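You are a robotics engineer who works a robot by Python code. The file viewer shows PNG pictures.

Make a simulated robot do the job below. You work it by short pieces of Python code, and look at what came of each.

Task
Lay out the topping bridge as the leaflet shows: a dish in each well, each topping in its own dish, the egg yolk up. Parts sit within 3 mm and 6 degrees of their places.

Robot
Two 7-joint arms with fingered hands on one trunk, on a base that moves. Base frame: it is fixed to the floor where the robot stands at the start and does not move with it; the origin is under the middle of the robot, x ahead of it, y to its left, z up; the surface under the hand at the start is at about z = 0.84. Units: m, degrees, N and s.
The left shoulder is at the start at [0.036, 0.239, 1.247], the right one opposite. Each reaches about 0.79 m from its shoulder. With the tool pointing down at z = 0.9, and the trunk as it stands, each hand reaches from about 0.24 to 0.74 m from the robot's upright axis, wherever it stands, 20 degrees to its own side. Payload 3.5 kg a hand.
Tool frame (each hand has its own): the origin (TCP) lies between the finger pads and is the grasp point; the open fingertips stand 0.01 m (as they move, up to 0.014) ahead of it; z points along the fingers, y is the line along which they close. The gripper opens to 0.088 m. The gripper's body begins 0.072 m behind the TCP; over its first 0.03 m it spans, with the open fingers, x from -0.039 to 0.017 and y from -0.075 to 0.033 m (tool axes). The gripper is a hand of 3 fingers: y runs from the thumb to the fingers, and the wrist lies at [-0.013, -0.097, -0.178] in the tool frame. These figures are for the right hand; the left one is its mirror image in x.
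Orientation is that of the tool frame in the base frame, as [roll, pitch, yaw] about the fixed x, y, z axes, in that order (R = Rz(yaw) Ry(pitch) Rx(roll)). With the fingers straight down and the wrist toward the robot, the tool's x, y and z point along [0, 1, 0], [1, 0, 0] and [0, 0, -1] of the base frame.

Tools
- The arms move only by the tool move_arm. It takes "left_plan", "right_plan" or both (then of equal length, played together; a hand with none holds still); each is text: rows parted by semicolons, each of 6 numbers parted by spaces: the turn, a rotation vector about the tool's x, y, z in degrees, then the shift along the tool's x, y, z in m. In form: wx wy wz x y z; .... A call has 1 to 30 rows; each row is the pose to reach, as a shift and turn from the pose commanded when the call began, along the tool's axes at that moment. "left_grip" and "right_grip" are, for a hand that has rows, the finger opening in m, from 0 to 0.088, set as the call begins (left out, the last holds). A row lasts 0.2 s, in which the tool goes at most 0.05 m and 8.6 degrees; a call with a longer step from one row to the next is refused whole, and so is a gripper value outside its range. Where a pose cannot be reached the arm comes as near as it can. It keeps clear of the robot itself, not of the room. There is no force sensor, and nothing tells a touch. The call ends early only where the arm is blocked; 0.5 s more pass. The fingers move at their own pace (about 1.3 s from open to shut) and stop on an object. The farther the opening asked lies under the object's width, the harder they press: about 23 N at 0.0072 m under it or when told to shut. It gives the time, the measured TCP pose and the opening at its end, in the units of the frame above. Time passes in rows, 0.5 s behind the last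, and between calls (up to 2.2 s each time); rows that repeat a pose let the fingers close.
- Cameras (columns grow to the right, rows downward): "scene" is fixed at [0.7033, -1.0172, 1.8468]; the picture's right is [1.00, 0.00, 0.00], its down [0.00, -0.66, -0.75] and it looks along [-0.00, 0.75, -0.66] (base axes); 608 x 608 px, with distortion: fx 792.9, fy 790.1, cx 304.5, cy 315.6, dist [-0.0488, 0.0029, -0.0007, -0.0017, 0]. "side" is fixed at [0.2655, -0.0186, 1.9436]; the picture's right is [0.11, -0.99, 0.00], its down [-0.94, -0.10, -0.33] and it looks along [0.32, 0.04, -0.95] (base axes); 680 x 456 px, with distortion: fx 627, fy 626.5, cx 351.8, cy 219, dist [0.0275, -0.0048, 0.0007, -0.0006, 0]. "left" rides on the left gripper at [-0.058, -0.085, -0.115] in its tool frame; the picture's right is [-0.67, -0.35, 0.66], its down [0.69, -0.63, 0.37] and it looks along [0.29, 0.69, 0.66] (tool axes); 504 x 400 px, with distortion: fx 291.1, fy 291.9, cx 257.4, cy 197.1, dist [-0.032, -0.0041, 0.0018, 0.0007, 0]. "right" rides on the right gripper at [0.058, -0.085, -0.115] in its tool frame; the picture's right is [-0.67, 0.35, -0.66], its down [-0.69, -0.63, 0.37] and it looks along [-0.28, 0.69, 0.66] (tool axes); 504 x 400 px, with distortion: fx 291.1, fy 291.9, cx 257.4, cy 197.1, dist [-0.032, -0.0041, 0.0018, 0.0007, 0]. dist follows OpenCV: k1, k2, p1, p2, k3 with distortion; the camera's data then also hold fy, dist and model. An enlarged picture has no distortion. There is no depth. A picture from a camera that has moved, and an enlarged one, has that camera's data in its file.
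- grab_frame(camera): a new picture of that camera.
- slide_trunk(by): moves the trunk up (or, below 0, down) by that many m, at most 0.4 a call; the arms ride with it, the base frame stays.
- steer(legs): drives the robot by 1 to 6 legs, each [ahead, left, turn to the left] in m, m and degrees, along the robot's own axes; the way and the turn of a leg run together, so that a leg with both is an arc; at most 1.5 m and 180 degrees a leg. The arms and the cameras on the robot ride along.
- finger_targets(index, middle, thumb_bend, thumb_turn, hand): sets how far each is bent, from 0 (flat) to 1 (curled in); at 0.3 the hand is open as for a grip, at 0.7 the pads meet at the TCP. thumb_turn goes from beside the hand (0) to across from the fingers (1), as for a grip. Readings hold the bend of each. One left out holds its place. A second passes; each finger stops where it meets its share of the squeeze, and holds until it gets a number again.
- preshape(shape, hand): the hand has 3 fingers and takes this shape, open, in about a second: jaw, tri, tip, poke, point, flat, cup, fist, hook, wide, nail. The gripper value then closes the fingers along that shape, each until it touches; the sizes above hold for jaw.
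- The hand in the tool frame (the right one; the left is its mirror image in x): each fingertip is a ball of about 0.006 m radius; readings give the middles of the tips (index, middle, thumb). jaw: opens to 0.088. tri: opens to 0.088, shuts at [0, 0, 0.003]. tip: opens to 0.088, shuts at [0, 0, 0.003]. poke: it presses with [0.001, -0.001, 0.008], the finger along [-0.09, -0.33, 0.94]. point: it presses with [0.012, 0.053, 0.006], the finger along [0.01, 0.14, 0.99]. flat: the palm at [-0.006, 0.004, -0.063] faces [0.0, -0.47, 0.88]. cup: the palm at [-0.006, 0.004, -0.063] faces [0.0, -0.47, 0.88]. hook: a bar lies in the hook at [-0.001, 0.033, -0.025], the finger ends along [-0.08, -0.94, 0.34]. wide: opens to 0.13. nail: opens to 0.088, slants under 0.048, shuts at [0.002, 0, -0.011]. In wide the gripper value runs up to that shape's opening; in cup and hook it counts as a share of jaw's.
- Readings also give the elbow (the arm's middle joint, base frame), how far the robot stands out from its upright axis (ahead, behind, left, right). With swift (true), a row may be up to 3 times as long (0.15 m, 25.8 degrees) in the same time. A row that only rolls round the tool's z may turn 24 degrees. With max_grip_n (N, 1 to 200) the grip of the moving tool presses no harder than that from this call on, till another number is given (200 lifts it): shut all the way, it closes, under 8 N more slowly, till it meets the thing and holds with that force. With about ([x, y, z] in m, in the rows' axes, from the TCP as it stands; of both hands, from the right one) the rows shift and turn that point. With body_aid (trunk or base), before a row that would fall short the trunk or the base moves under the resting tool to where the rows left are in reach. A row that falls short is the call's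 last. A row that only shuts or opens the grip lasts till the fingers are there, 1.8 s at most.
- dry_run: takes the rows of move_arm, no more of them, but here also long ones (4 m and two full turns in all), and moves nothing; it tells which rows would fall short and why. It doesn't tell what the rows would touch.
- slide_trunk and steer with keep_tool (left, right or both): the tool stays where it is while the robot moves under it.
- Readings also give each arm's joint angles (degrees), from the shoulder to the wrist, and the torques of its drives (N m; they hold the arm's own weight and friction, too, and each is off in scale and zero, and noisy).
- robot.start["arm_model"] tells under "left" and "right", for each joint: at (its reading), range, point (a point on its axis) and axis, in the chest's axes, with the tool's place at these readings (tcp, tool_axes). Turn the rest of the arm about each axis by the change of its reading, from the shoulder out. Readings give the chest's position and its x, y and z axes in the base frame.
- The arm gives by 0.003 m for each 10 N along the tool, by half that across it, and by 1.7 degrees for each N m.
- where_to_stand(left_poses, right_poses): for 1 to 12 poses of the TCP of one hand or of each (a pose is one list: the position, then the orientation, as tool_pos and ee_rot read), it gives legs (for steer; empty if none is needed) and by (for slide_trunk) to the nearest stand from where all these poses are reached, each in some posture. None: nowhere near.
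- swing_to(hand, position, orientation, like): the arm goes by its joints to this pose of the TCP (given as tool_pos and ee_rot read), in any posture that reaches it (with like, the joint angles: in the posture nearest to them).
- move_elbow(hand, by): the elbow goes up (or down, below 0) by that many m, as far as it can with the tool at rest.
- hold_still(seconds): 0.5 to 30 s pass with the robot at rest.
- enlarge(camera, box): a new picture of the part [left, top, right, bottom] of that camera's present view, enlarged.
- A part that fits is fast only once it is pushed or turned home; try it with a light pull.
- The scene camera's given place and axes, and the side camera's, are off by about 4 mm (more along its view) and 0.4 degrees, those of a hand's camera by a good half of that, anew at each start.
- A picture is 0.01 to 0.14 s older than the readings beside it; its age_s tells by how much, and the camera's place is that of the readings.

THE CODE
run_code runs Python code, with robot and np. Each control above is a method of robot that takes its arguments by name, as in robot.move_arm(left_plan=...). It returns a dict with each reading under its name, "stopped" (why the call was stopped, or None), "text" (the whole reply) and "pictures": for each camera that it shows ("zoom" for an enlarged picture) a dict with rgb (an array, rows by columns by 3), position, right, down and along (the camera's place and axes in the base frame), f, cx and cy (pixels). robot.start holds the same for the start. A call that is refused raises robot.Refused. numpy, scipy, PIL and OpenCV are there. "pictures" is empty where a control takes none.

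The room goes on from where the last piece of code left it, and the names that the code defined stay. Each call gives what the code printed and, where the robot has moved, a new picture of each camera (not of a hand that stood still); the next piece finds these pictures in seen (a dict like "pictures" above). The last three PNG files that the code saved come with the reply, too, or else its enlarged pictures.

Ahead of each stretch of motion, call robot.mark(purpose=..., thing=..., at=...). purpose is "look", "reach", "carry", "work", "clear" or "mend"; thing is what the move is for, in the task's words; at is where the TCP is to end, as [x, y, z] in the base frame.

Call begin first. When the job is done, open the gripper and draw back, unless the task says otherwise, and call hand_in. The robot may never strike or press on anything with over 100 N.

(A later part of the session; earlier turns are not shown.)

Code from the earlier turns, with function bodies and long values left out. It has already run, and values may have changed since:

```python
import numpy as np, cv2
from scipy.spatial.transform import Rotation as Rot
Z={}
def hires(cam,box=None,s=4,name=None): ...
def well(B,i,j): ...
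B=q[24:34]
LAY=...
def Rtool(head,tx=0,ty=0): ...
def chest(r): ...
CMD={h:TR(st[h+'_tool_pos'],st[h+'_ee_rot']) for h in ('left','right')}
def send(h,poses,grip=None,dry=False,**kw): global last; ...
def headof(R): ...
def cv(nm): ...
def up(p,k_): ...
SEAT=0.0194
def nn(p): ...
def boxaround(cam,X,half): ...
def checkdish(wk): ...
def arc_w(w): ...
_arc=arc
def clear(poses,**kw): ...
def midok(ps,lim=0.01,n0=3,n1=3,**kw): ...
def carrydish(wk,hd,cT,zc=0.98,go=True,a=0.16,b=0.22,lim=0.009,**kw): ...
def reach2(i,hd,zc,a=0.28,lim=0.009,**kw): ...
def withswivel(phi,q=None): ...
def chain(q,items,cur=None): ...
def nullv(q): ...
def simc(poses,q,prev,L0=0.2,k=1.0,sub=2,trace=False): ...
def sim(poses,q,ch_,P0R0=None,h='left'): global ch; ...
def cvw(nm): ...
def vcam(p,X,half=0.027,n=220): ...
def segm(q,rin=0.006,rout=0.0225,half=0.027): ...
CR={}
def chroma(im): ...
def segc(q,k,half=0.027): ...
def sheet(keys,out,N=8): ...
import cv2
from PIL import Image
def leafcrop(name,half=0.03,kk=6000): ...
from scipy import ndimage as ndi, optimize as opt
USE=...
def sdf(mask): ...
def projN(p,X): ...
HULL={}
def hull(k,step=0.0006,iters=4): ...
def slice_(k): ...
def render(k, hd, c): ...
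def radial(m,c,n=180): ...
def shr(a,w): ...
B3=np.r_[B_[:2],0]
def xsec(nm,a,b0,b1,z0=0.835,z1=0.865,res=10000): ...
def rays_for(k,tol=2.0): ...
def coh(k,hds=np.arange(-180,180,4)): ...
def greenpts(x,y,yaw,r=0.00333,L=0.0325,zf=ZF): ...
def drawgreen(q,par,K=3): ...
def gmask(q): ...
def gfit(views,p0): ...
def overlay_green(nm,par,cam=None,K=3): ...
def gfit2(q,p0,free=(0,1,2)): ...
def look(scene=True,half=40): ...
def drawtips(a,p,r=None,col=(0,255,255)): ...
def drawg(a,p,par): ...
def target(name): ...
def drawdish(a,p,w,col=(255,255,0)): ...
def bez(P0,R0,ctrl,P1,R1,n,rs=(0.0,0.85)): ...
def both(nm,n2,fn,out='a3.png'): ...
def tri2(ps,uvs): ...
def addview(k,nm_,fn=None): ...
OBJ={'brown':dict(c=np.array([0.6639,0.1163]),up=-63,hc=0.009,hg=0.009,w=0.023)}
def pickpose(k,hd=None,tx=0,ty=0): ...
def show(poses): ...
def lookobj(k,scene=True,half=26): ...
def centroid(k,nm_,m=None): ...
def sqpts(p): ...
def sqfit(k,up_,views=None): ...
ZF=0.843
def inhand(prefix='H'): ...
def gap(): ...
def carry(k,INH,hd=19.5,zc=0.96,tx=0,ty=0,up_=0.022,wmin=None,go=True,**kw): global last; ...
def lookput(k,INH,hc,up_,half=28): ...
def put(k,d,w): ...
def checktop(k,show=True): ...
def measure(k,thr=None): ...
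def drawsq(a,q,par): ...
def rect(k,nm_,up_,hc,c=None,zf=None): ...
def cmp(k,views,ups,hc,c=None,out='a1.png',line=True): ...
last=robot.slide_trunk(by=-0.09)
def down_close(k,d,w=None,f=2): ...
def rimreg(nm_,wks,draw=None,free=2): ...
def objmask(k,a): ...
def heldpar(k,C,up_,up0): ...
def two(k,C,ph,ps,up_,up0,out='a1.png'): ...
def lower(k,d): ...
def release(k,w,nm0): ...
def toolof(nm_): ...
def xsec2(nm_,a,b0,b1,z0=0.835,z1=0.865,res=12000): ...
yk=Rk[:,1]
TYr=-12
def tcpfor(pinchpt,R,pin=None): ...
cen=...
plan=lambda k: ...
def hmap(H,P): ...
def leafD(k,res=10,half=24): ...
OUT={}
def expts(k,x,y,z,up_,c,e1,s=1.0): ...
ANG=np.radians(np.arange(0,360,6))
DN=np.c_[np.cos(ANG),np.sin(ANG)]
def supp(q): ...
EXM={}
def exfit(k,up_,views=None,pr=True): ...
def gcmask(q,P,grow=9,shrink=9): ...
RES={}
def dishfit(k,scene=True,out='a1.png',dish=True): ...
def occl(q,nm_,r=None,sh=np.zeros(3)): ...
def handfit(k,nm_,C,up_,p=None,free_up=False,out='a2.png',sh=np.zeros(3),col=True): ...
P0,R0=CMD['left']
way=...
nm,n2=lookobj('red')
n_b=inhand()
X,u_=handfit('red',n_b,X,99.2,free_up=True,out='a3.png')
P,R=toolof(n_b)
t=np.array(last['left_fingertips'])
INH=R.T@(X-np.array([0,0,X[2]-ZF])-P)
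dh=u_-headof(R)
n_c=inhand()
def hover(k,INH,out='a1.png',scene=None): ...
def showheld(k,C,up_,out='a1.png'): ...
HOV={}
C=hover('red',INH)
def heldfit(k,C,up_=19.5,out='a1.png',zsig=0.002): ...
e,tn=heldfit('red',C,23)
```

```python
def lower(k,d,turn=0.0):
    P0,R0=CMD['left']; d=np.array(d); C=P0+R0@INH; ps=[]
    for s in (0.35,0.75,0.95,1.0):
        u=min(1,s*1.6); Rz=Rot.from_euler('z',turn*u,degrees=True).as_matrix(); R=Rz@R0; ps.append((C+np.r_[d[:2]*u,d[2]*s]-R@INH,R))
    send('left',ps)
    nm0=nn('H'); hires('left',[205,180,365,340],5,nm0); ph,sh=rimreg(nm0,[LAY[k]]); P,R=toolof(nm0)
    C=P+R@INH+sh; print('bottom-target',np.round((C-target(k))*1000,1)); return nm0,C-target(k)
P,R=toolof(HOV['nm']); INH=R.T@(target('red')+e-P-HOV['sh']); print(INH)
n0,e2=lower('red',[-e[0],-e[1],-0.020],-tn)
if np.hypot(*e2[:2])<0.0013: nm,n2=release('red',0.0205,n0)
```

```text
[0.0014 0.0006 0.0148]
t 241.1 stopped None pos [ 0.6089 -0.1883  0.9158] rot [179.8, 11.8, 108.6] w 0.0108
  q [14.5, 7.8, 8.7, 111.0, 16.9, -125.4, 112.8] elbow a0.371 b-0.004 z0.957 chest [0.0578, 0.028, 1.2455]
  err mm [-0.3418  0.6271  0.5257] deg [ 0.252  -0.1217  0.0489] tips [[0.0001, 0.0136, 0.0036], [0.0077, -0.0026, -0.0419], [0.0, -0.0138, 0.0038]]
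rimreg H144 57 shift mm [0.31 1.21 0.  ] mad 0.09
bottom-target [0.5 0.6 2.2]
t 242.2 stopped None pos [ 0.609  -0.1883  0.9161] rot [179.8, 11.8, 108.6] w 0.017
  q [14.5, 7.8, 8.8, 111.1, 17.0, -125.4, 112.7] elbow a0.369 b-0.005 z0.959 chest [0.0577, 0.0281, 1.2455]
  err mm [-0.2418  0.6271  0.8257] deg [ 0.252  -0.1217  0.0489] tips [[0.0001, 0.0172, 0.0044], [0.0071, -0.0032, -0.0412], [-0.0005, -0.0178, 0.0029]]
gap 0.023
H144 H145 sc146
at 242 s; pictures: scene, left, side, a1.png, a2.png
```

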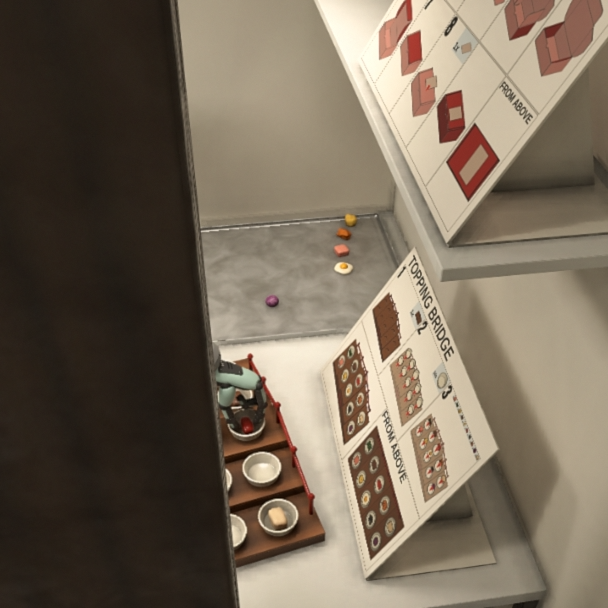

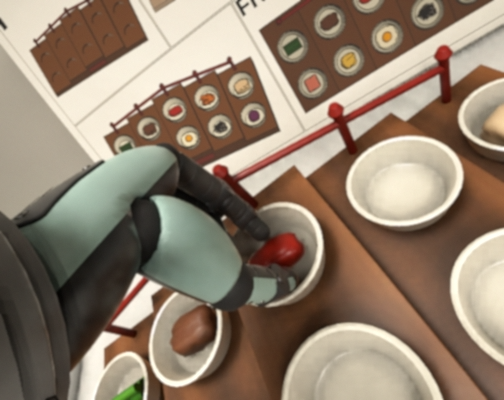

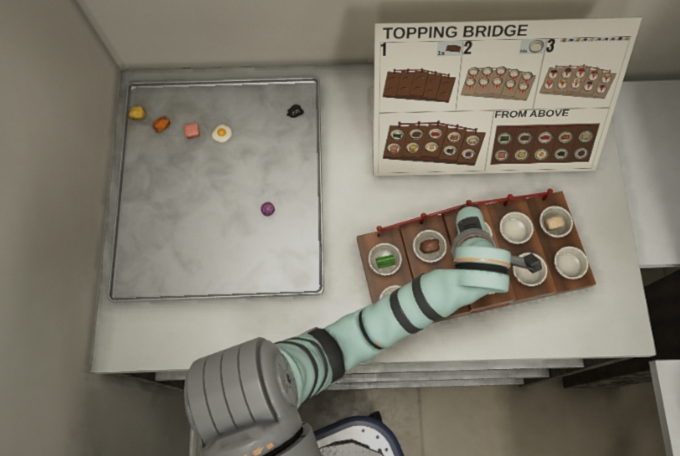

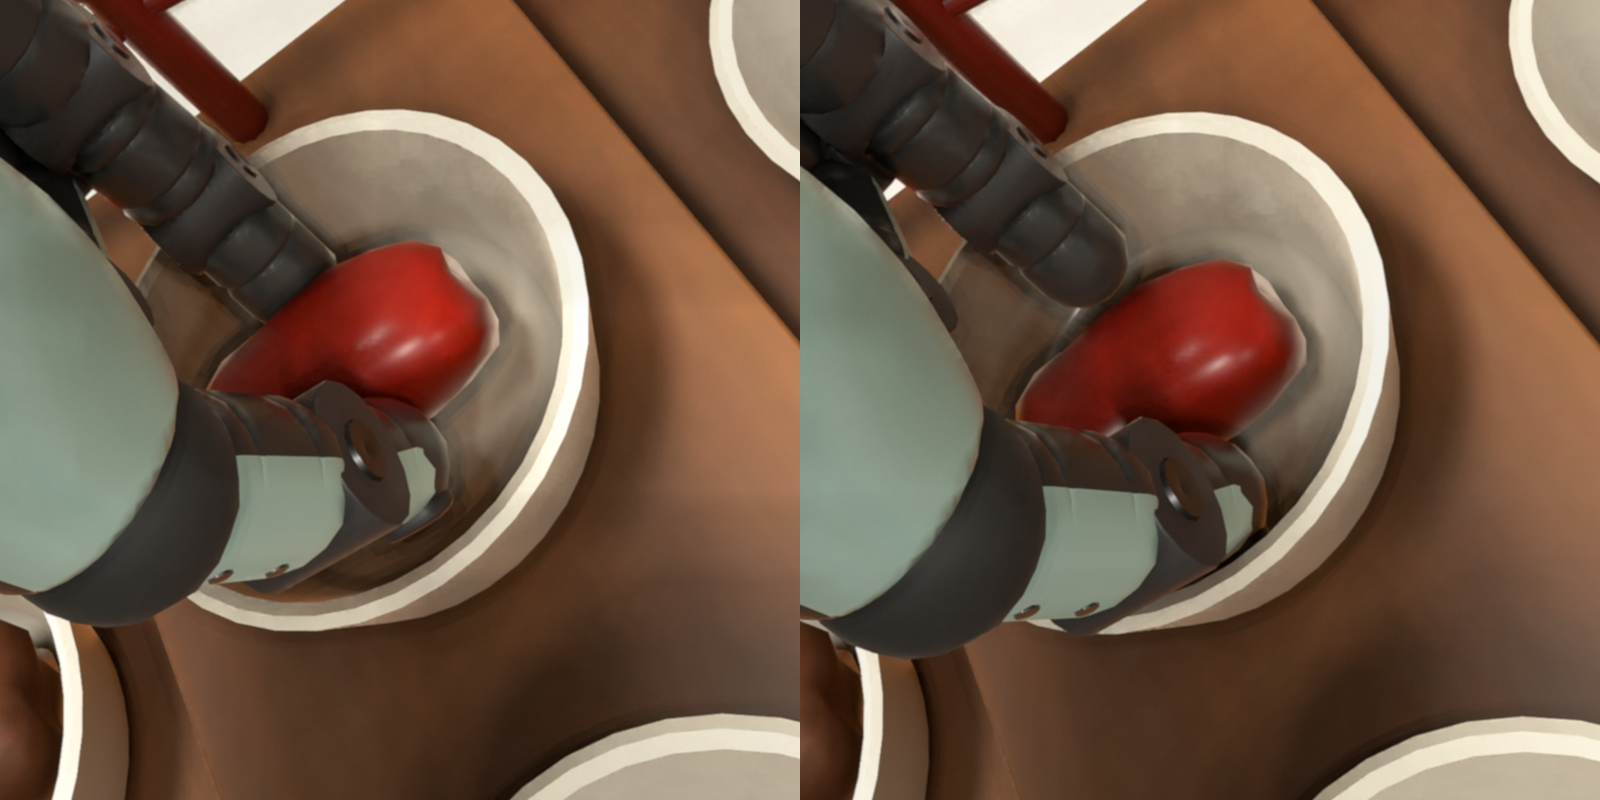

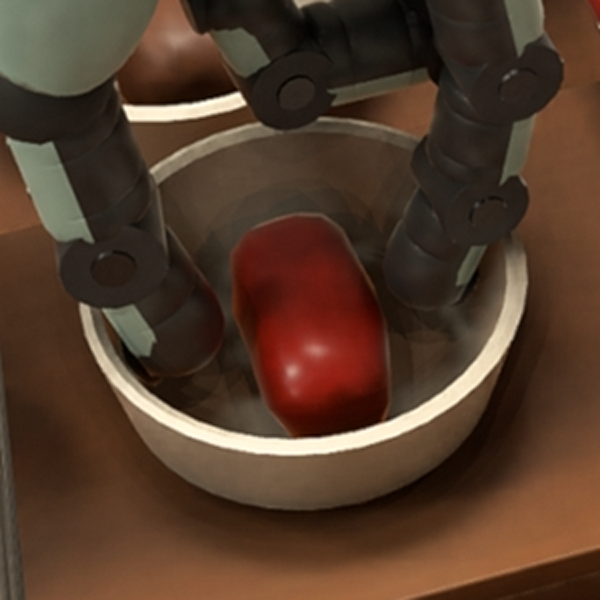

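```python
P0,R0=CMD['left']; q0=np.array(last['left_joint angles'])
rim=well(B,1,1)[2]+SEAT; Rb=Rtool(17.5,0,-6)
Cb=np.r_[RES['brown'][:2],rim]; Pb=tcpfor(Cb+np.array([0,0,0.002-0.0045]),Rb,np.array([0,-0.0006,0.0045])); Phov=Pb+np.array([0,0,0.02])
poses=_arc(P0,R0,Phov,Rb,0.945,a=0.25,b=0.2,rmin=0.26); show(poses)
print(clear(poses,w=0.021,q=q0)); print(sim(poses+[(Pb,Rb)],q0,chest(last),CMD['left'])[1])
```

```text
[ 0.6092 -0.1889  0.9205] 18.6
[ 0.6092 -0.1889  0.9317] 18.6
[ 0.6053 -0.1722  0.945 ] 18.4
[ 0.5971 -0.143   0.945 ] 17.9
[ 0.5883 -0.1175  0.9359] 17.5
[ 0.5877 -0.1159  0.9246] 17.5
[ 0.5877 -0.1159  0.9194] 17.5
[('W21', -0.0049, 0.0), ('post', 0.01, 0.0), ('rail', 0.0127, 0.0), ('W11', 0.013, 6.0), ('bridge', 0.0131, 0.0), ('W20', 0.0234, 0.0)]
q 4 7 9 119 19 -128 108 | E a0.35 b0.05 z0.95 | zmin 0.948 bmax 0.048 err 0.0000 margin 20(j4) rows 8
at 242 s; pictures: none, as the robot has not moved
```

```python
robot.mark(purpose='mend',thing='brown topping',at=[float(x) for x in Pb])
r=send('left',poses)
nm=nn('H'); hires('left',[200,165,375,340],5,nm); ph,sh=rimreg(nm,[(1,1)]); P,R=toolof(nm); print(P+sh,Phov)
Image.fromarray(drawdish(Z[nm]['rgb'].copy(),ph,(1,1))).save('a1.png')
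```

```text
t 244.0 stopped None pos [ 0.5867 -0.1148  0.9205] rot [-179.9, 5.8, 107.6] w 0.0199
  q [6.0, 7.0, 11.3, 123.1, 23.2, -135.3, 109.7] elbow a0.355 b0.040 z0.950 chest [0.0577, 0.0281, 1.2458]
  err mm [-0.9822  1.0612  1.078 ] deg [0.1607 0.1551 0.0897] tips [[-0.0007, 0.0158, 0.0039], [0.0073, -0.0025, -0.0395], [-0.0004, -0.0178, 0.0014]]
rimreg H147 68 shift mm [0.88 0.76 0.  ] mad 0.09
[ 0.5877 -0.1149  0.92  ] [ 0.5877 -0.1159  0.9194]
at 244 s; pictures: scene, left, side, a1.png
```

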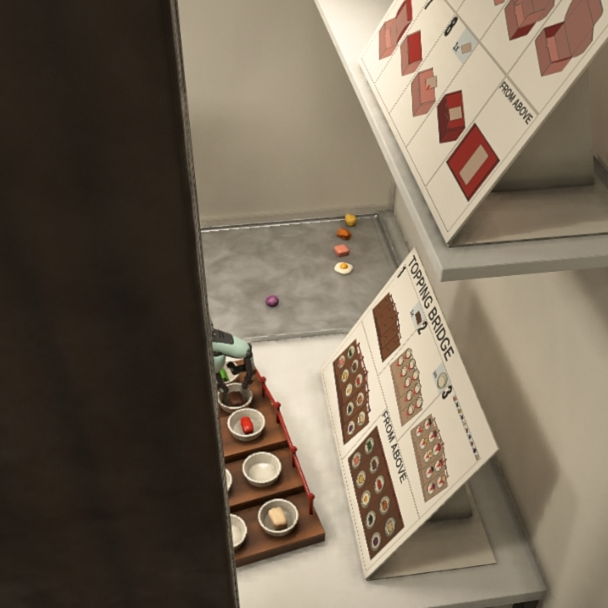

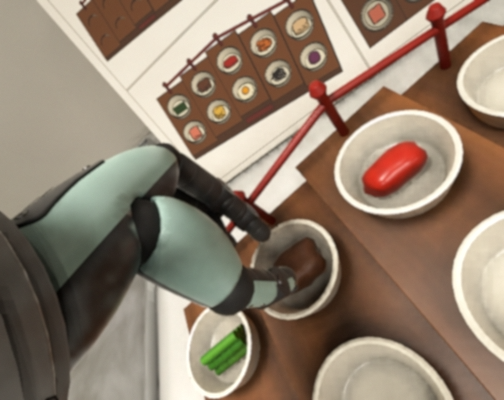

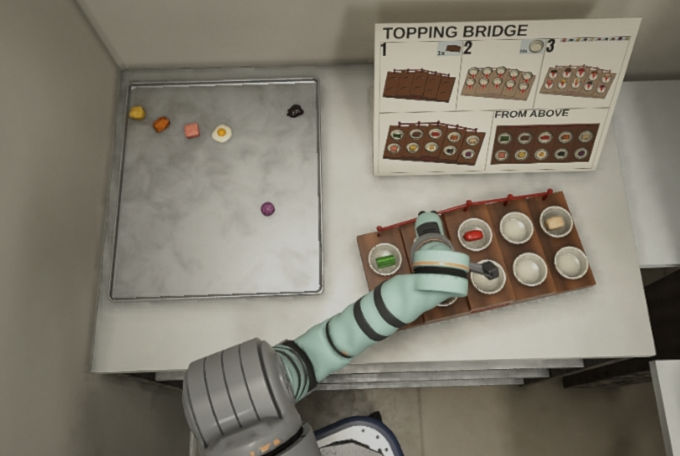

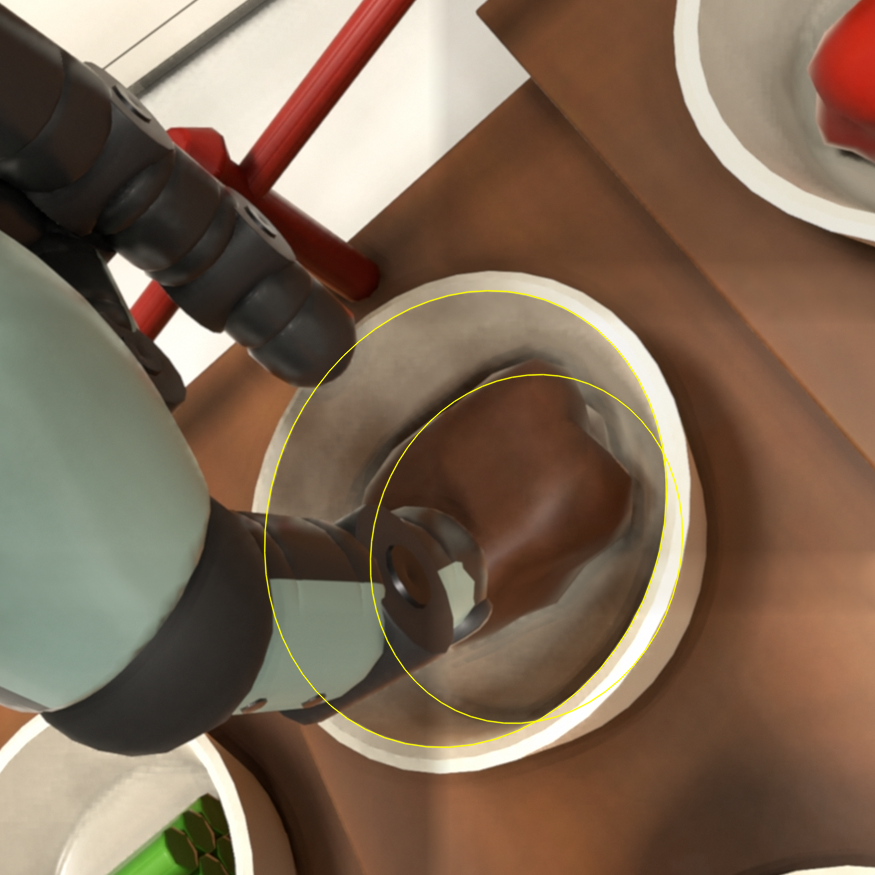

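```python
P0,R0=CMD['left']; d=np.array([0.0002,-0.001,-0.0206]); sl=np.array([-0.0026,0.0004,0])
ps=[(P0+np.r_[d[:2]*min(1,s*1.6),d[2]*s],R0) for s in (0.35,0.7,0.92,1.0)]+[(P0+d+sl*s,R0) for s in (0.4,0.8,1.0)]
r=send('left',ps)
nm=nn('H'); hires('left',[205,180,365,340],5,nm); ph,sh=rimreg(nm,[(1,1)]); P,R=toolof(nm); print(P+sh)
C=np.r_[RES['brown'][:2],target('brown')[2]+EXM['brown'][2]-ZF]; n2=nn('sc'); hires('scene',boxaround('scene',C,26),6,n2); ps_,shs=rimreg(n2,[(1,1)])
HOV.update(nm=nm,n2=n2,ps=[ph,cv(n2)],sh=sh); showheld('brown',C,17)
```

```text
t 245.8 stopped None pos [ 0.5843 -0.1163  0.9008] rot [-179.9, 5.9, 107.6] w 0.0222
  q [3.6, 9.0, 8.5, 121.0, 22.6, -131.4, 112.1] elbow a0.360 b0.053 z0.950 chest [0.0575, 0.0284, 1.2457]
  err mm [-0.9822  0.1612  1.978 ] deg [0.0654 0.125  0.0896] tips [[0.0008, 0.0161, 0.003], [0.0073, -0.0025, -0.0395], [-0.0004, -0.0178, 0.0014]]
rimreg H148 45 shift mm [1.48 1.13 0.  ] mad 0.0
[ 0.5852 -0.1154  0.9001]
rimreg sc149 54 shift mm [ 0.03 -0.18  0.  ] mad 0.01
bottom-target [ 2.4 -0.7  0. ]
at 246 s; pictures: scene, left, side, a1.png
```

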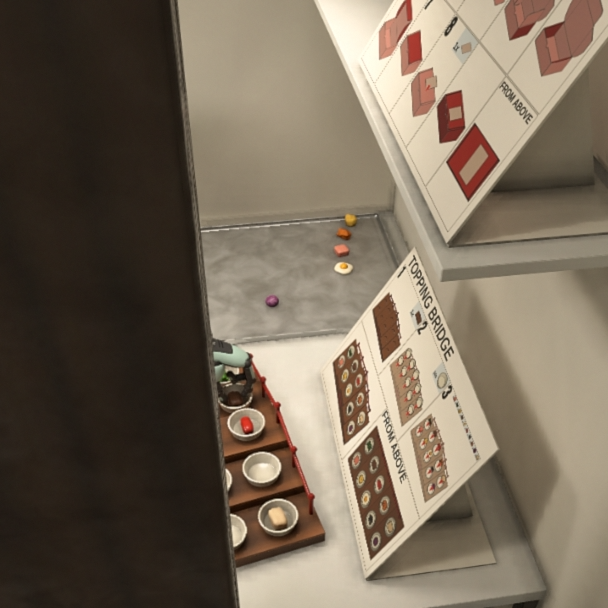

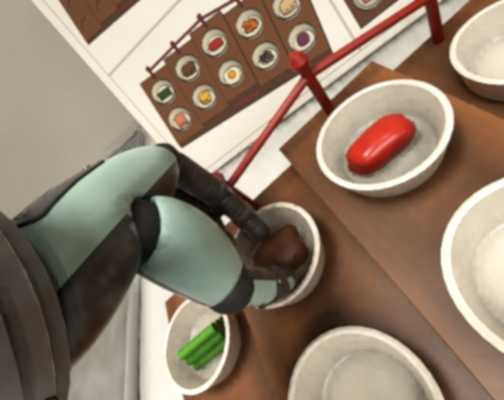

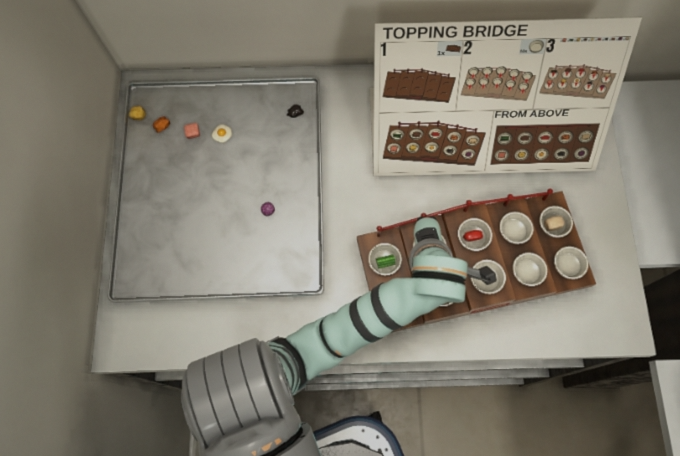

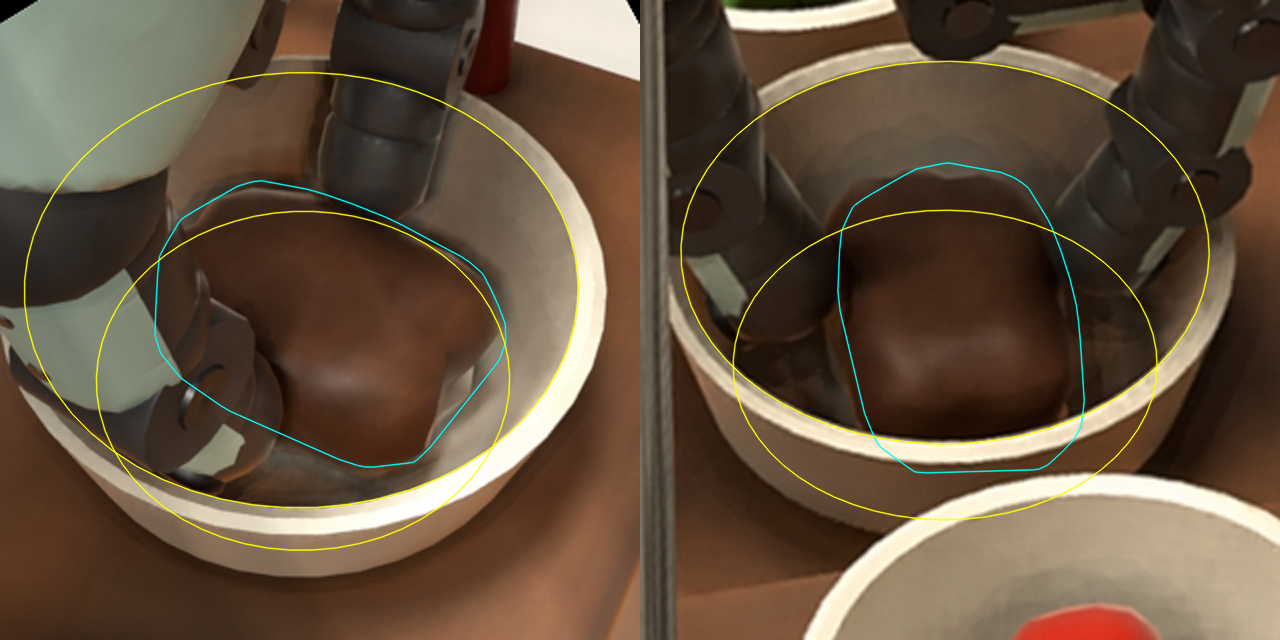

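```python
USE['purple']=[v for v in USE['purple']]
for k_ in ['black','orange','yellow','ham','egg','purple']:
    res=[]
    for u_ in range(-180,180,30 if k_!='purple' else 45):
        x,c=exfit(k_,u_,pr=False); res.append((c,(x[3]+180)%360-180,x))
    res.sort(key=lambda t:t[0]); seen_=[]
    for c,u_,x in res:
        if all(abs((u_-s+180)%360-180)>6 for s in seen_):
            seen_.append(u_)
            if len(seen_)<=4: print(k_,'up',round(u_,1),'cost',round(c,1),np.round(x[:3],4),'c',round(x[4]*1000,1),'e',round(x[5],2),'s',round(x[6],3))
    EXM[k_]=res[0][2]
```

```text
black up 38.2 cost 407.3 [0.8432 0.1615 0.8496] c 8.7 e 0.89 s 0.988
black up -168.2 cost 1325.0 [0.8426 0.1626 0.8497] c 9.4 e 0.96 s 0.987
black up -60.6 cost 3130.6 [0.8452 0.1614 0.8475] c 11.8 e 1.51 s 1.038
orange up 50.3 cost 235.5 [0.7857 0.4141 0.8501] c 8.9 e 0.62 s 0.969
orange up -129.7 cost 268.9 [0.7848 0.414  0.8501] c 9.0 e 0.64 s 0.971
orange up 152.6 cost 1659.7 [0.7849 0.414  0.8508] c 13.6 e 1.64 s 1.116
orange up -26.1 cost 1664.4 [0.7851 0.4128 0.851 ] c 13.6 e 1.65 s 1.116
yellow up -173.6 cost 136.5 [0.8016 0.4632 0.8536] c 11.5 e 0.63 s 0.975
yellow up 7.8 cost 233.6 [0.8018 0.464  0.8536] c 11.6 e 0.63 s 0.971
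yellow up -97.3 cost 407.1 [0.8017 0.4633 0.8537] c 13.1 e 0.82 s 0.969
yellow up -91.3 cost 411.0 [0.8017 0.4633 0.8538] c 13.3 e 0.85 s 0.971
ham up -69.4 cost 145.8 [0.778  0.3533 0.8503] c 9.0 e 0.53 s 0.993
ham up -159.1 cost 147.9 [0.7792 0.3529 0.8502] c 8.5 e 0.42 s 0.975
ham up 110.3 cost 160.5 [0.7787 0.3516 0.8503] c 9.0 e 0.54 s 0.993
ham up 20.9 cost 165.4 [0.7775 0.3522 0.8503] c 8.7 e 0.45 s 0.976
egg up 62.7 cost 157.0 [0.781  0.2952 0.8468] c 9.8 e 1.23 s 1.0
egg up -117.5 cost 210.5 [0.781  0.2958 0.8466] c 9.3 e 1.17 s 0.998
egg up -21.2 cost 244.1 [0.7809 0.2954 0.8466] c 10.3 e 1.34 s 1.014
egg up 164.1 cost 273.8 [0.7811 0.2954 0.8469] c 10.1 e 1.32 s 1.012
purple up 43.4 cost 109.1 [0.6367 0.1827 0.8502] c 14.5 e 1.18 s 0.974
purple up -141.1 cost 114.6 [0.6366 0.1828 0.8501] c 14.3 e 1.15 s 0.972
purple up -49.7 cost 136.4 [0.6366 0.1827 0.85  ] c 13.4 e 1.02 s 0.956
purple up 132.8 cost 148.6 [0.6367 0.1828 0.8501] c 13.1 e 0.98 s 0.952
at 246 s; pictures: none, as the robot has not moved
```

```python
def rect2(k,nm_,up_,dz=0,res=8,half=22):
    p=cv(nm_); C=EXM[k][:3]+np.array([0,0,dz]); n=int(2*half*res); yy,xx=np.mgrid[:n,:n]; rr=(xx-n/2)/res/1000; uu=-(yy-n/2)/res/1000; aa=np.radians(up_)
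    X=C+uu[...,None]*np.array([np.cos(aa),np.sin(aa),0])+rr[...,None]*np.array([np.sin(aa),-np.cos(aa),0])
    uv=projN(p,X.reshape(-1,3)).reshape(n,n,2).astype(np.float32); im=cv2.remap(p['rgb'],uv[...,0],uv[...,1],cv2.INTER_CUBIC)
    g=min(2.5,200/np.percentile(im[n//3:2*n//3,n//3:2*n//3].max(2),95)); im=np.clip(im*g,0,255).astype(np.uint8)
    cv2.polylines(im,[np.round((np.c_[OUT[k][:,0],-OUT[k][:,1]]*0.975*1000*res+n/2)*8).astype(np.int32)],True,(0,255,255),1,cv2.LINE_AA,3)
    cv2.putText(im,f'{nm_} {up_:.0f}',(5,20),0,0.6,(255,255,255),1); return im
def cmp2(rows,out='a1.png'):
    R_=[]
    for k,u_,views in rows:
        L=np.clip(leafD(k,8,22)*1.3,0,255).astype(np.uint8) if k in cen else cv2.resize(np.clip(leafcrop(k)[42:306,47:311]*1.4,0,255).astype(np.uint8),(352,352))
        R_.append(np.hstack([L]+[rect2(k,v,u_) for v in views]))
    Image.fromarray(np.vstack(R_)).save(out)
cmp2([('orange',50,['sideT2','G40','H109','scT2']),('orange',-130,['sideT2','G40','H109','scT2']),('yellow',-174,['sideT2','G40','H109','scT2']),('black',38,['sideT2','G20','L2','H130'])])
```

```text
at 246 s; pictures: a1.png
```

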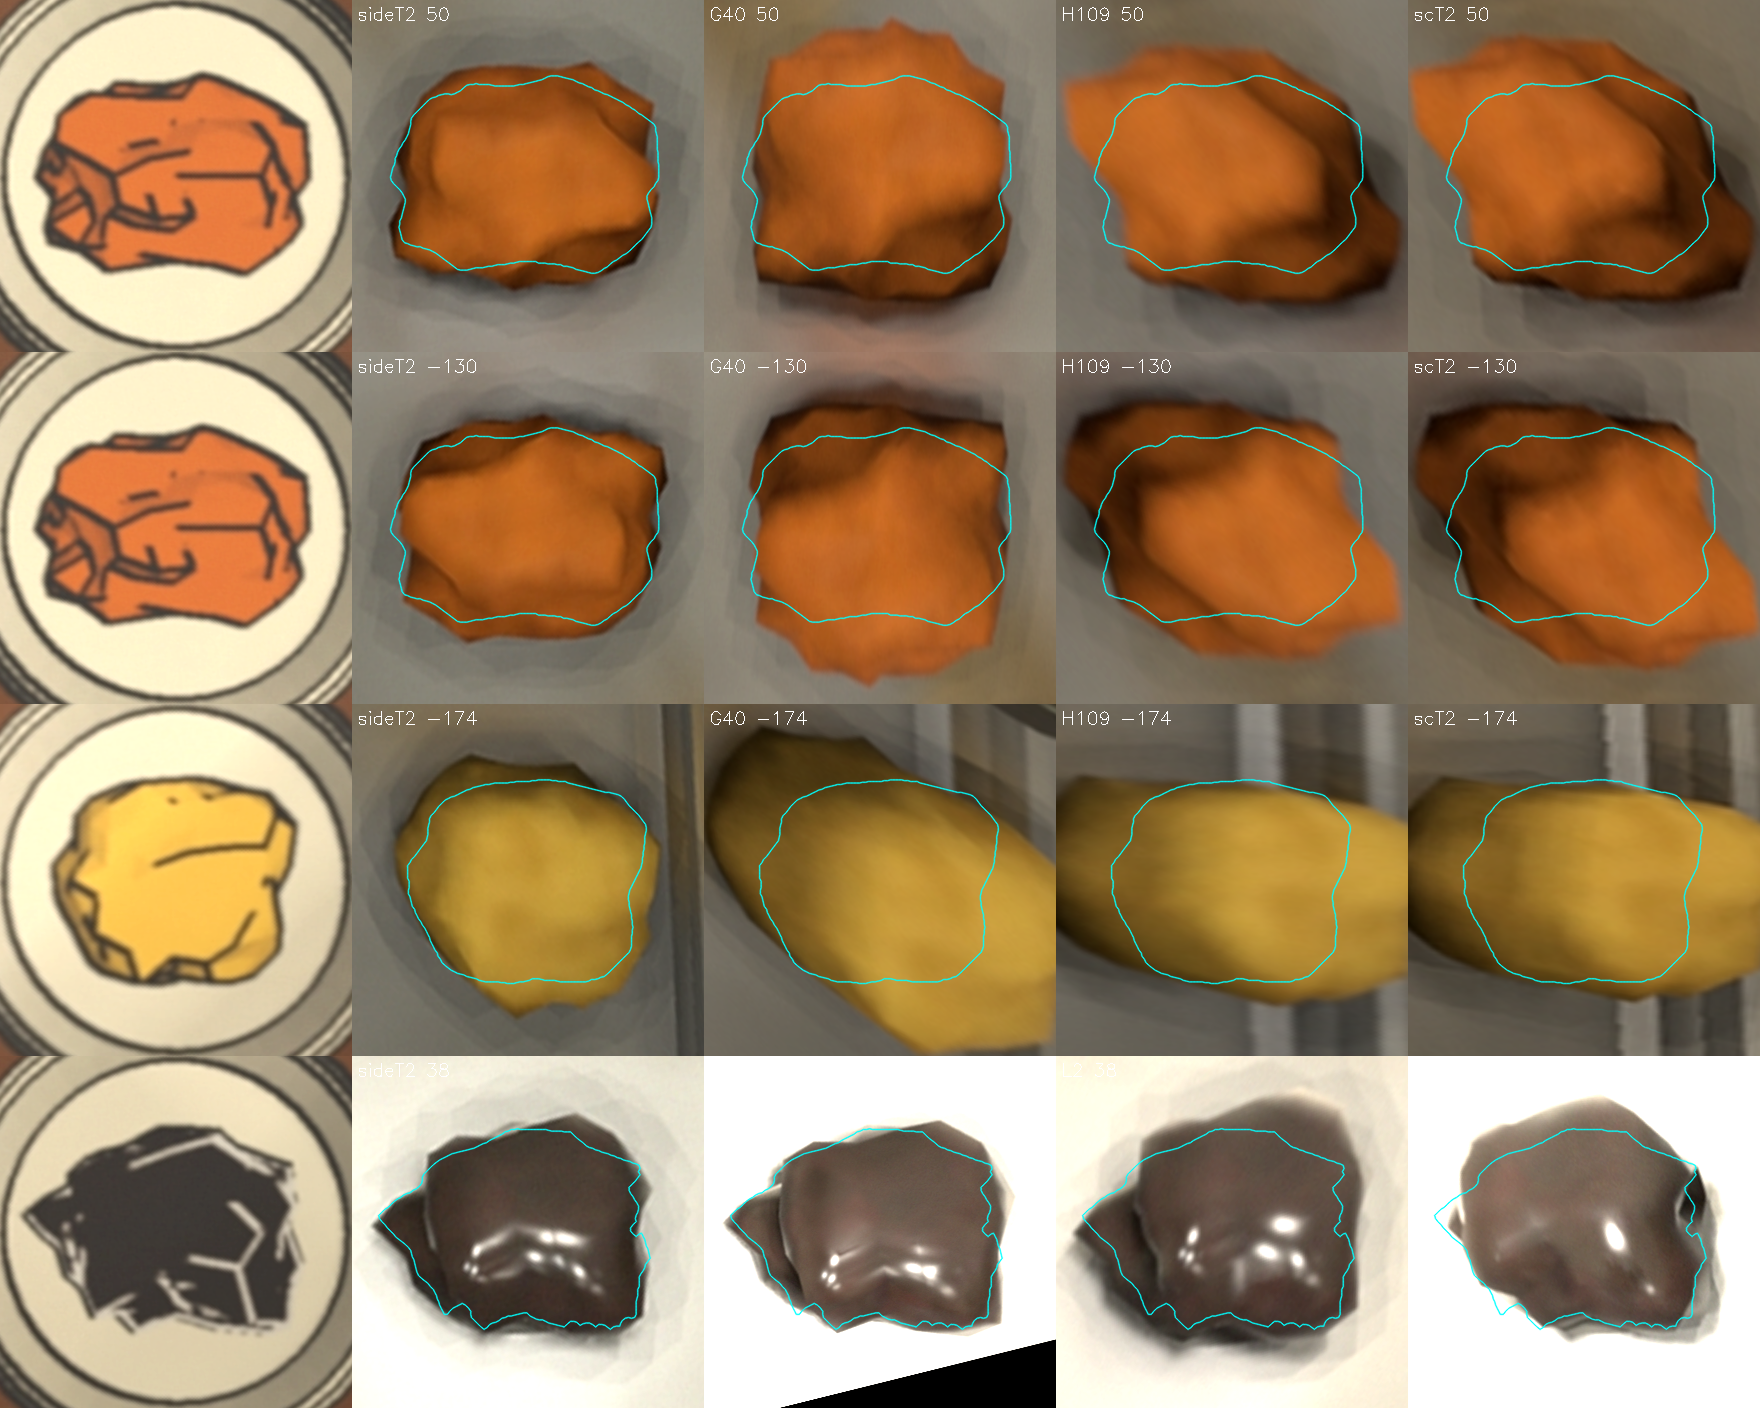

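```python
def sections(k,up_,offs=(-0.004,0,0.004),out='a1.png'):
    h=HULL[k]; Hs=ndi.gaussian_filter(h['H'].astype(float),0.7); a=np.radians(up_); u=np.array([np.cos(a),np.sin(a)]); r=np.array([np.sin(a),-np.cos(a)]); ims=[]
    for o in offs:
        uu,zz=np.meshgrid(np.arange(-0.022,0.022,0.0001),np.arange(0.870,0.840,-0.0001)); X=EXM[k][0]+uu*u[0]+o*r[0]; Y=EXM[k][1]+uu*u[1]+o*r[1]
        v=ndi.map_coordinates(Hs,[(X-h['x'][0])/0.0006,(Y-h['y'][0])/0.0006,(zz-h['z'][0])/0.0006],order=1); im=np.repeat((v>0.5)[...,None],3,2).astype(np.uint8)*200
        for z in (0.843,0.849,0.855): cv2.line(im,(0,int((0.870-z)*1e4)),(440,int((0.870-z)*1e4)),(0,255,0),1)
        for x in (-0.012,0,0.012): cv2.line(im,(int((x+0.022)*1e4),0),(int((x+0.022)*1e4),300),(0,0,255),1)
        cv2.putText(im,f'{k} r={o}',(5,20),0,0.6,(255,255,0),1); ims.append(im)
    return np.hstack(ims)
for k_ in ['black','orange','yellow','egg']: hull(k_)
Image.fromarray(np.vstack([sections('black',37),sections('orange',50),sections('yellow',8),sections('egg',62)])).save('a1.png')
ims=[cv2.resize(np.clip(CR['black'][v]['rgb']*1.6,0,255).astype(np.uint8),(440,440),interpolation=cv2.INTER_CUBIC) for v in USE['black']]
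print(USE['black']); Image.fromarray(np.vstack([np.hstack(ims[:4]),np.hstack(ims[4:8])])).save('a2.png')
```

```text
['sideT2', 'L0', 'R0', 'L2', 'G12', 'G20', 'H64', 'H130']
at 246 s; pictures: a1.png, a2.png
```

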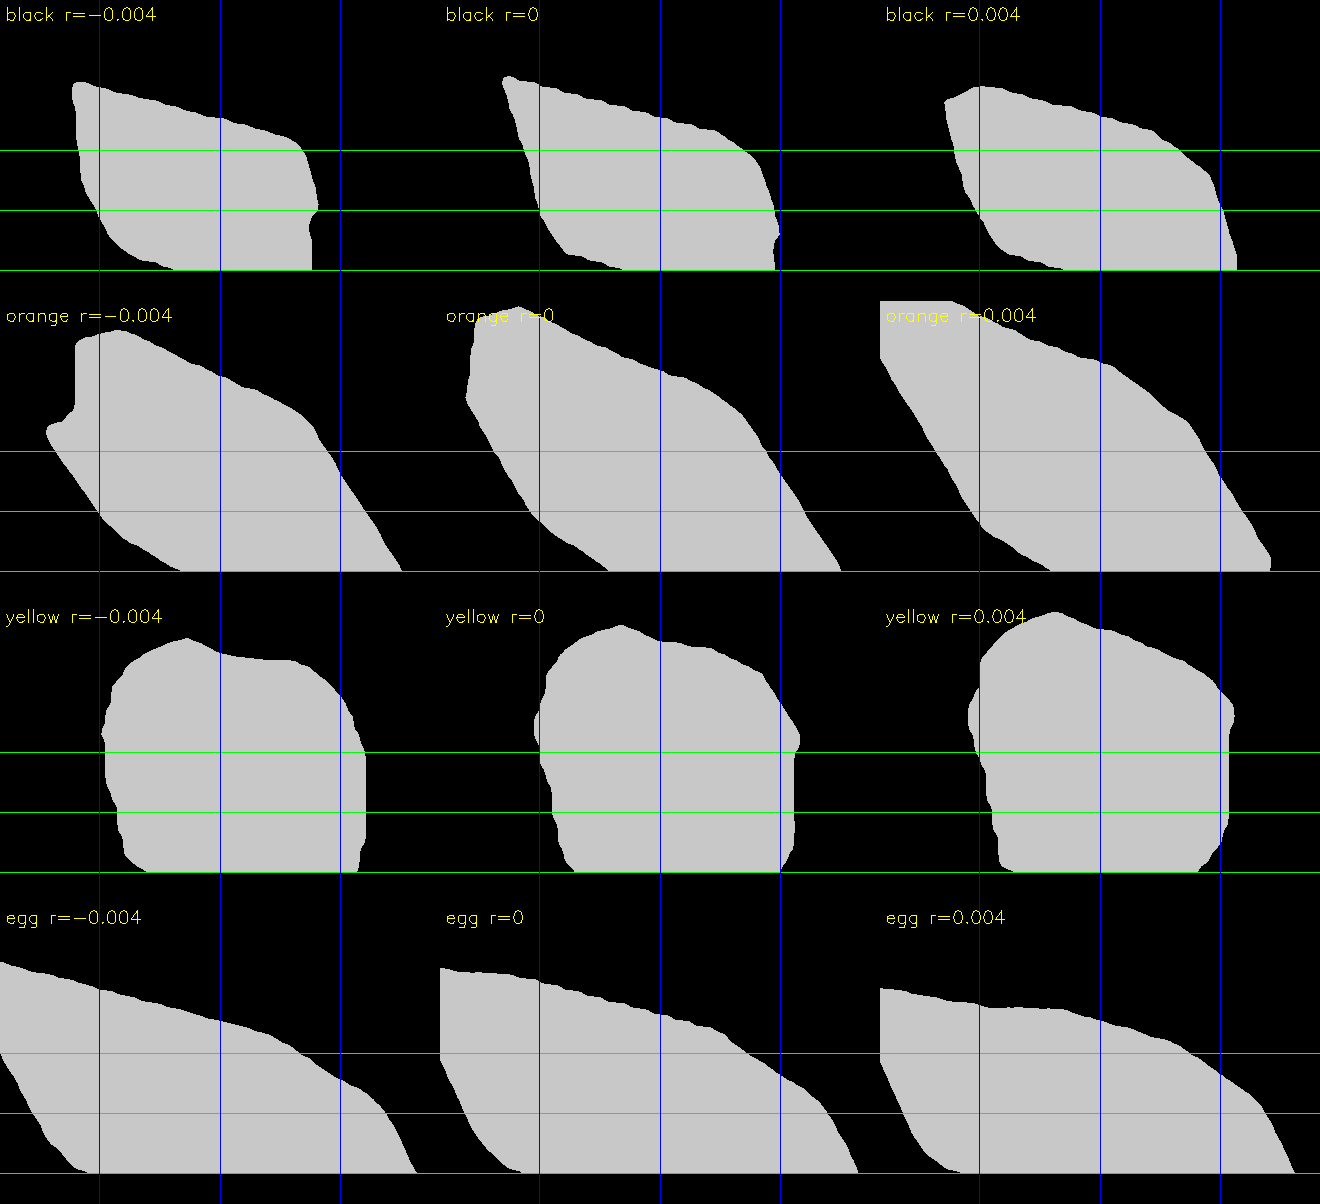

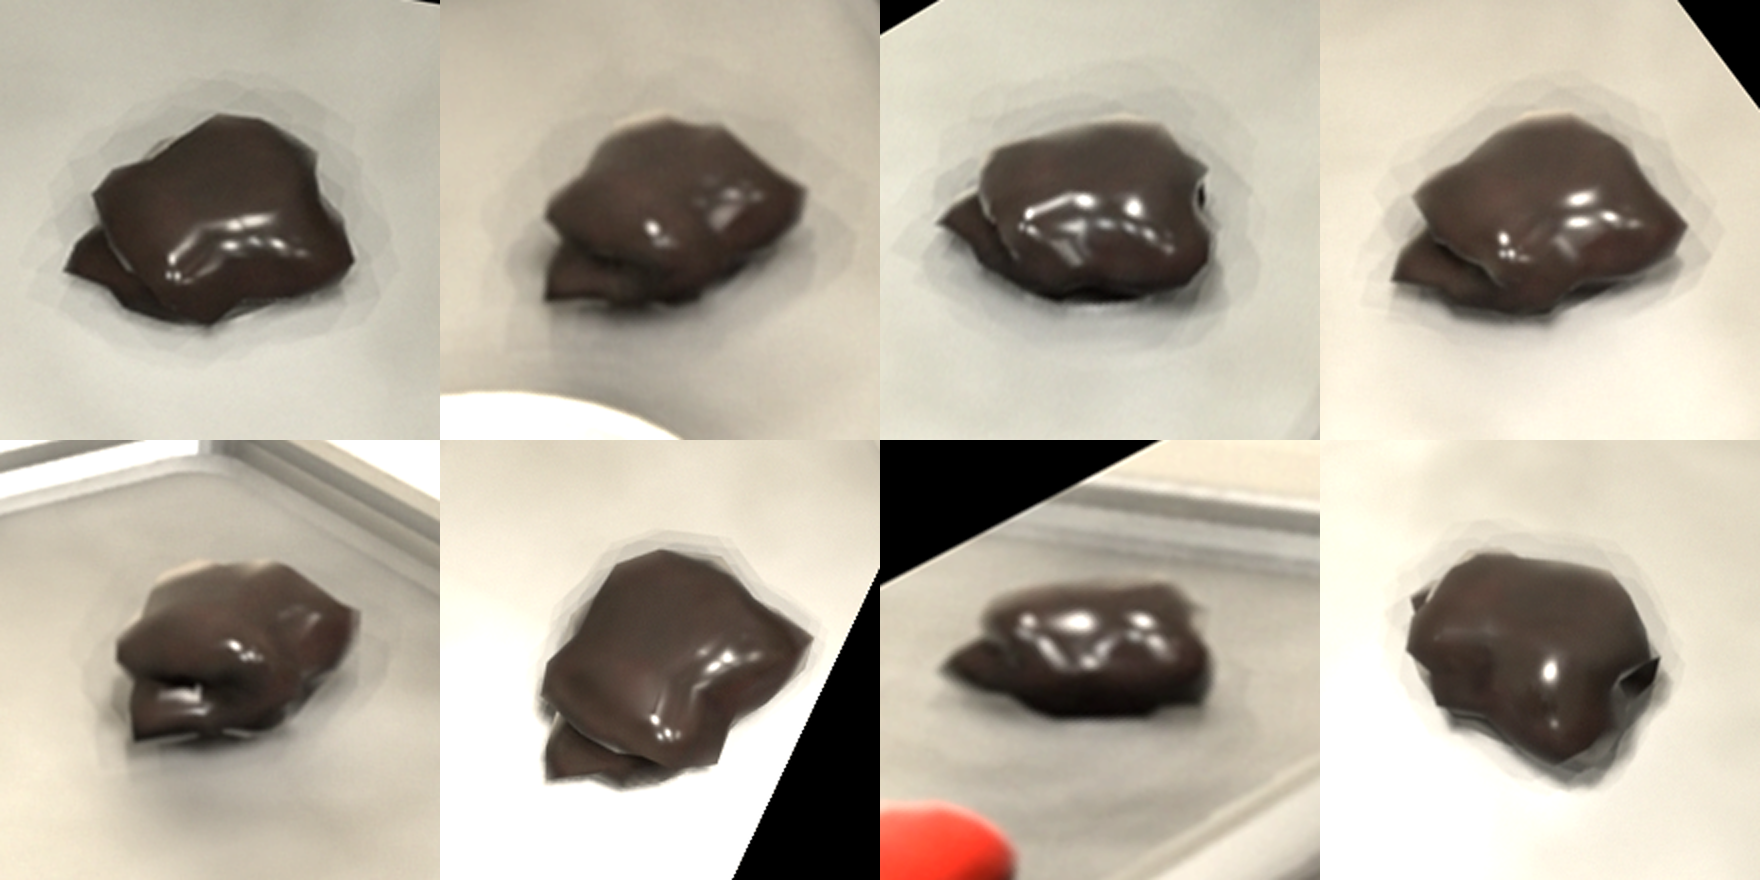

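```python
def objpt(k,r=0,u=0,z=None,up_=None):
    m=EXM[k]; a=np.radians(m[3] if up_ is None else up_); return np.r_[m[:2]+u*np.array([np.cos(a),np.sin(a)])+r*np.array([np.sin(a),-np.cos(a)]),m[2] if z is None else z]
PIN=np.array([0.0002,-0.0008,0.0045])
OBJ['black']=dict(c=EXM['black'][:2],up=37,hc=0.0065,hg=0.007,w=0.025); EXM['black'][3]=37
P0,R0=CMD['left']; q0=np.array(last['left_joint angles'])
Rk=Rtool(37); Pk=tcpfor(objpt('black',0.0015,0.0004,0.8503),Rk,PIN); Phov=Pk+np.array([0,0,0.024])
poses=_arc(P0,R0,Phov,Rk,0.958,a=0.2,b=0.2,rmin=0.3); show(poses)
print(clear(poses+[(Pk,Rk)],w=0.024,q=q0)); q1,t_=sim(poses+[(Pk,Rk)],q0,chest(last),CMD['left']); print(t_)
p3_=_arc(Pk,Rk,target('black')+np.array([0,0,0.036]),Rtool(19.5),0.975,a=0.2,b=0.25,rmin=0.36)
print(sim(p3_,q1,chest(last),(Pk,Rk))[1]); print(clear(p3_,w=0.024,q=q1))
```

```text
[ 0.5853 -0.1165  0.9054] 17.5
[ 0.5853 -0.1165  0.9196] 17.5
[ 0.5943 -0.1092  0.9414] 18.3
[ 0.6222 -0.0867  0.954 ] 20.7
[ 0.6515 -0.0625  0.9579] 23.0
[ 0.6803 -0.0374  0.958 ] 25.2
[ 0.7083 -0.0113  0.958 ] 27.3
[0.7352 0.0158 0.958 ] 29.2
[0.7608 0.0441 0.958 ] 31.0
[0.7851 0.0735 0.9561] 32.7
[0.8078 0.1037 0.9504] 34.3
[0.8285 0.1341 0.9401] 35.8
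[0.8442 0.1594 0.9214] 36.9
[0.8451 0.1609 0.8995] 37.0
[0.8451 0.1609 0.8854] 37.0
[0.8451 0.1609 0.8788] 37.0
[('black', -0.0057, 15.7), ('W11', -0.0011, 0.0), ('table', 0.0018, 16.0), ('rail', 0.0094, 0.0), ('post', 0.0106, 0.3), ('bridge', 0.0169, 0.0), ('W10', 0.0246, 0.0), ('leaflet', 0.0267, 15.7)]
q 0 43 35 67 29 -89 87 | E a0.51 b0.13 z1.04 | zmin 0.949 bmax 0.130 err 0.0000 margin 20(j4) rows 17
q 34 1 3 84 16 -138 125 | E a0.35 b-0.11 z1.00 | zmin 0.986 bmax 0.131 err 0.0000 margin 14(j6) rows 21
[('black', -0.0057, 0.0), ('table', 0.0084, 0.0), ('W30', 0.0109, 20.0), ('leaflet', 0.0211, 7.7), ('post', 0.0246, 13.7), ('W31', 0.0265, 20.0), ('bridge', 0.0284, 20.0)]
at 246 s; pictures: none, as the robot has not moved
```

```python
robot.mark(purpose='reach',thing='black topping',at=[float(x) for x in Pk])
r=send('left',poses)
nm=nn('H'); hires('left',[200,165,375,340],5,nm)
X,u_=handfit('black',nm,EXM['black'][:3],37,out='a3.png',col=False); P,R=toolof(nm); Preal=P+(EXM['black'][:3]-X); print(Preal,CMD['left'][0])
dishfit('red'); dishfit('brown',out='a2.png')
```

```text
t 250.0 stopped None pos [0.8458 0.1601 0.8789] rot [-180.0, 0.0, 127.0] w 0.0215
  q [0.8, 42.8, 39.1, 72.9, 31.4, -95.1, 86.8] elbow a0.510 b0.127 z1.037 chest [0.059, 0.0293, 1.2451]
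  err mm [ 0.6584 -0.7965  0.1   ] deg [-0.  0.  0.] tips [[0.0008, 0.0161, 0.003], [0.0082, -0.0024, -0.0402], [-0.0004, -0.0174, 0.0027]]
black H150 at [0.8427 0.1603 0.8496] up 37.0 in tool [ 1.3 -1.3 29.8] n 34 rms 1.7
[0.8451 0.1613 0.8794] [0.8451 0.1609 0.8788]
dish (2, 1) side: off mm [-0.5782  0.3289] R 0.02897 72
red from dish [-0.   1.9] from well [-0.6  2.2] turn -1.6 rms 1.6
dish (1, 1) side: off mm [1.4173 0.4225] R 0.02896 72
brown from dish [ 0.1 -0.5] from well [ 1.6 -0. ] turn -2.4 rms 2.2
at 250 s; pictures: scene, left, side, a3.png, a1.png, a2.png
```

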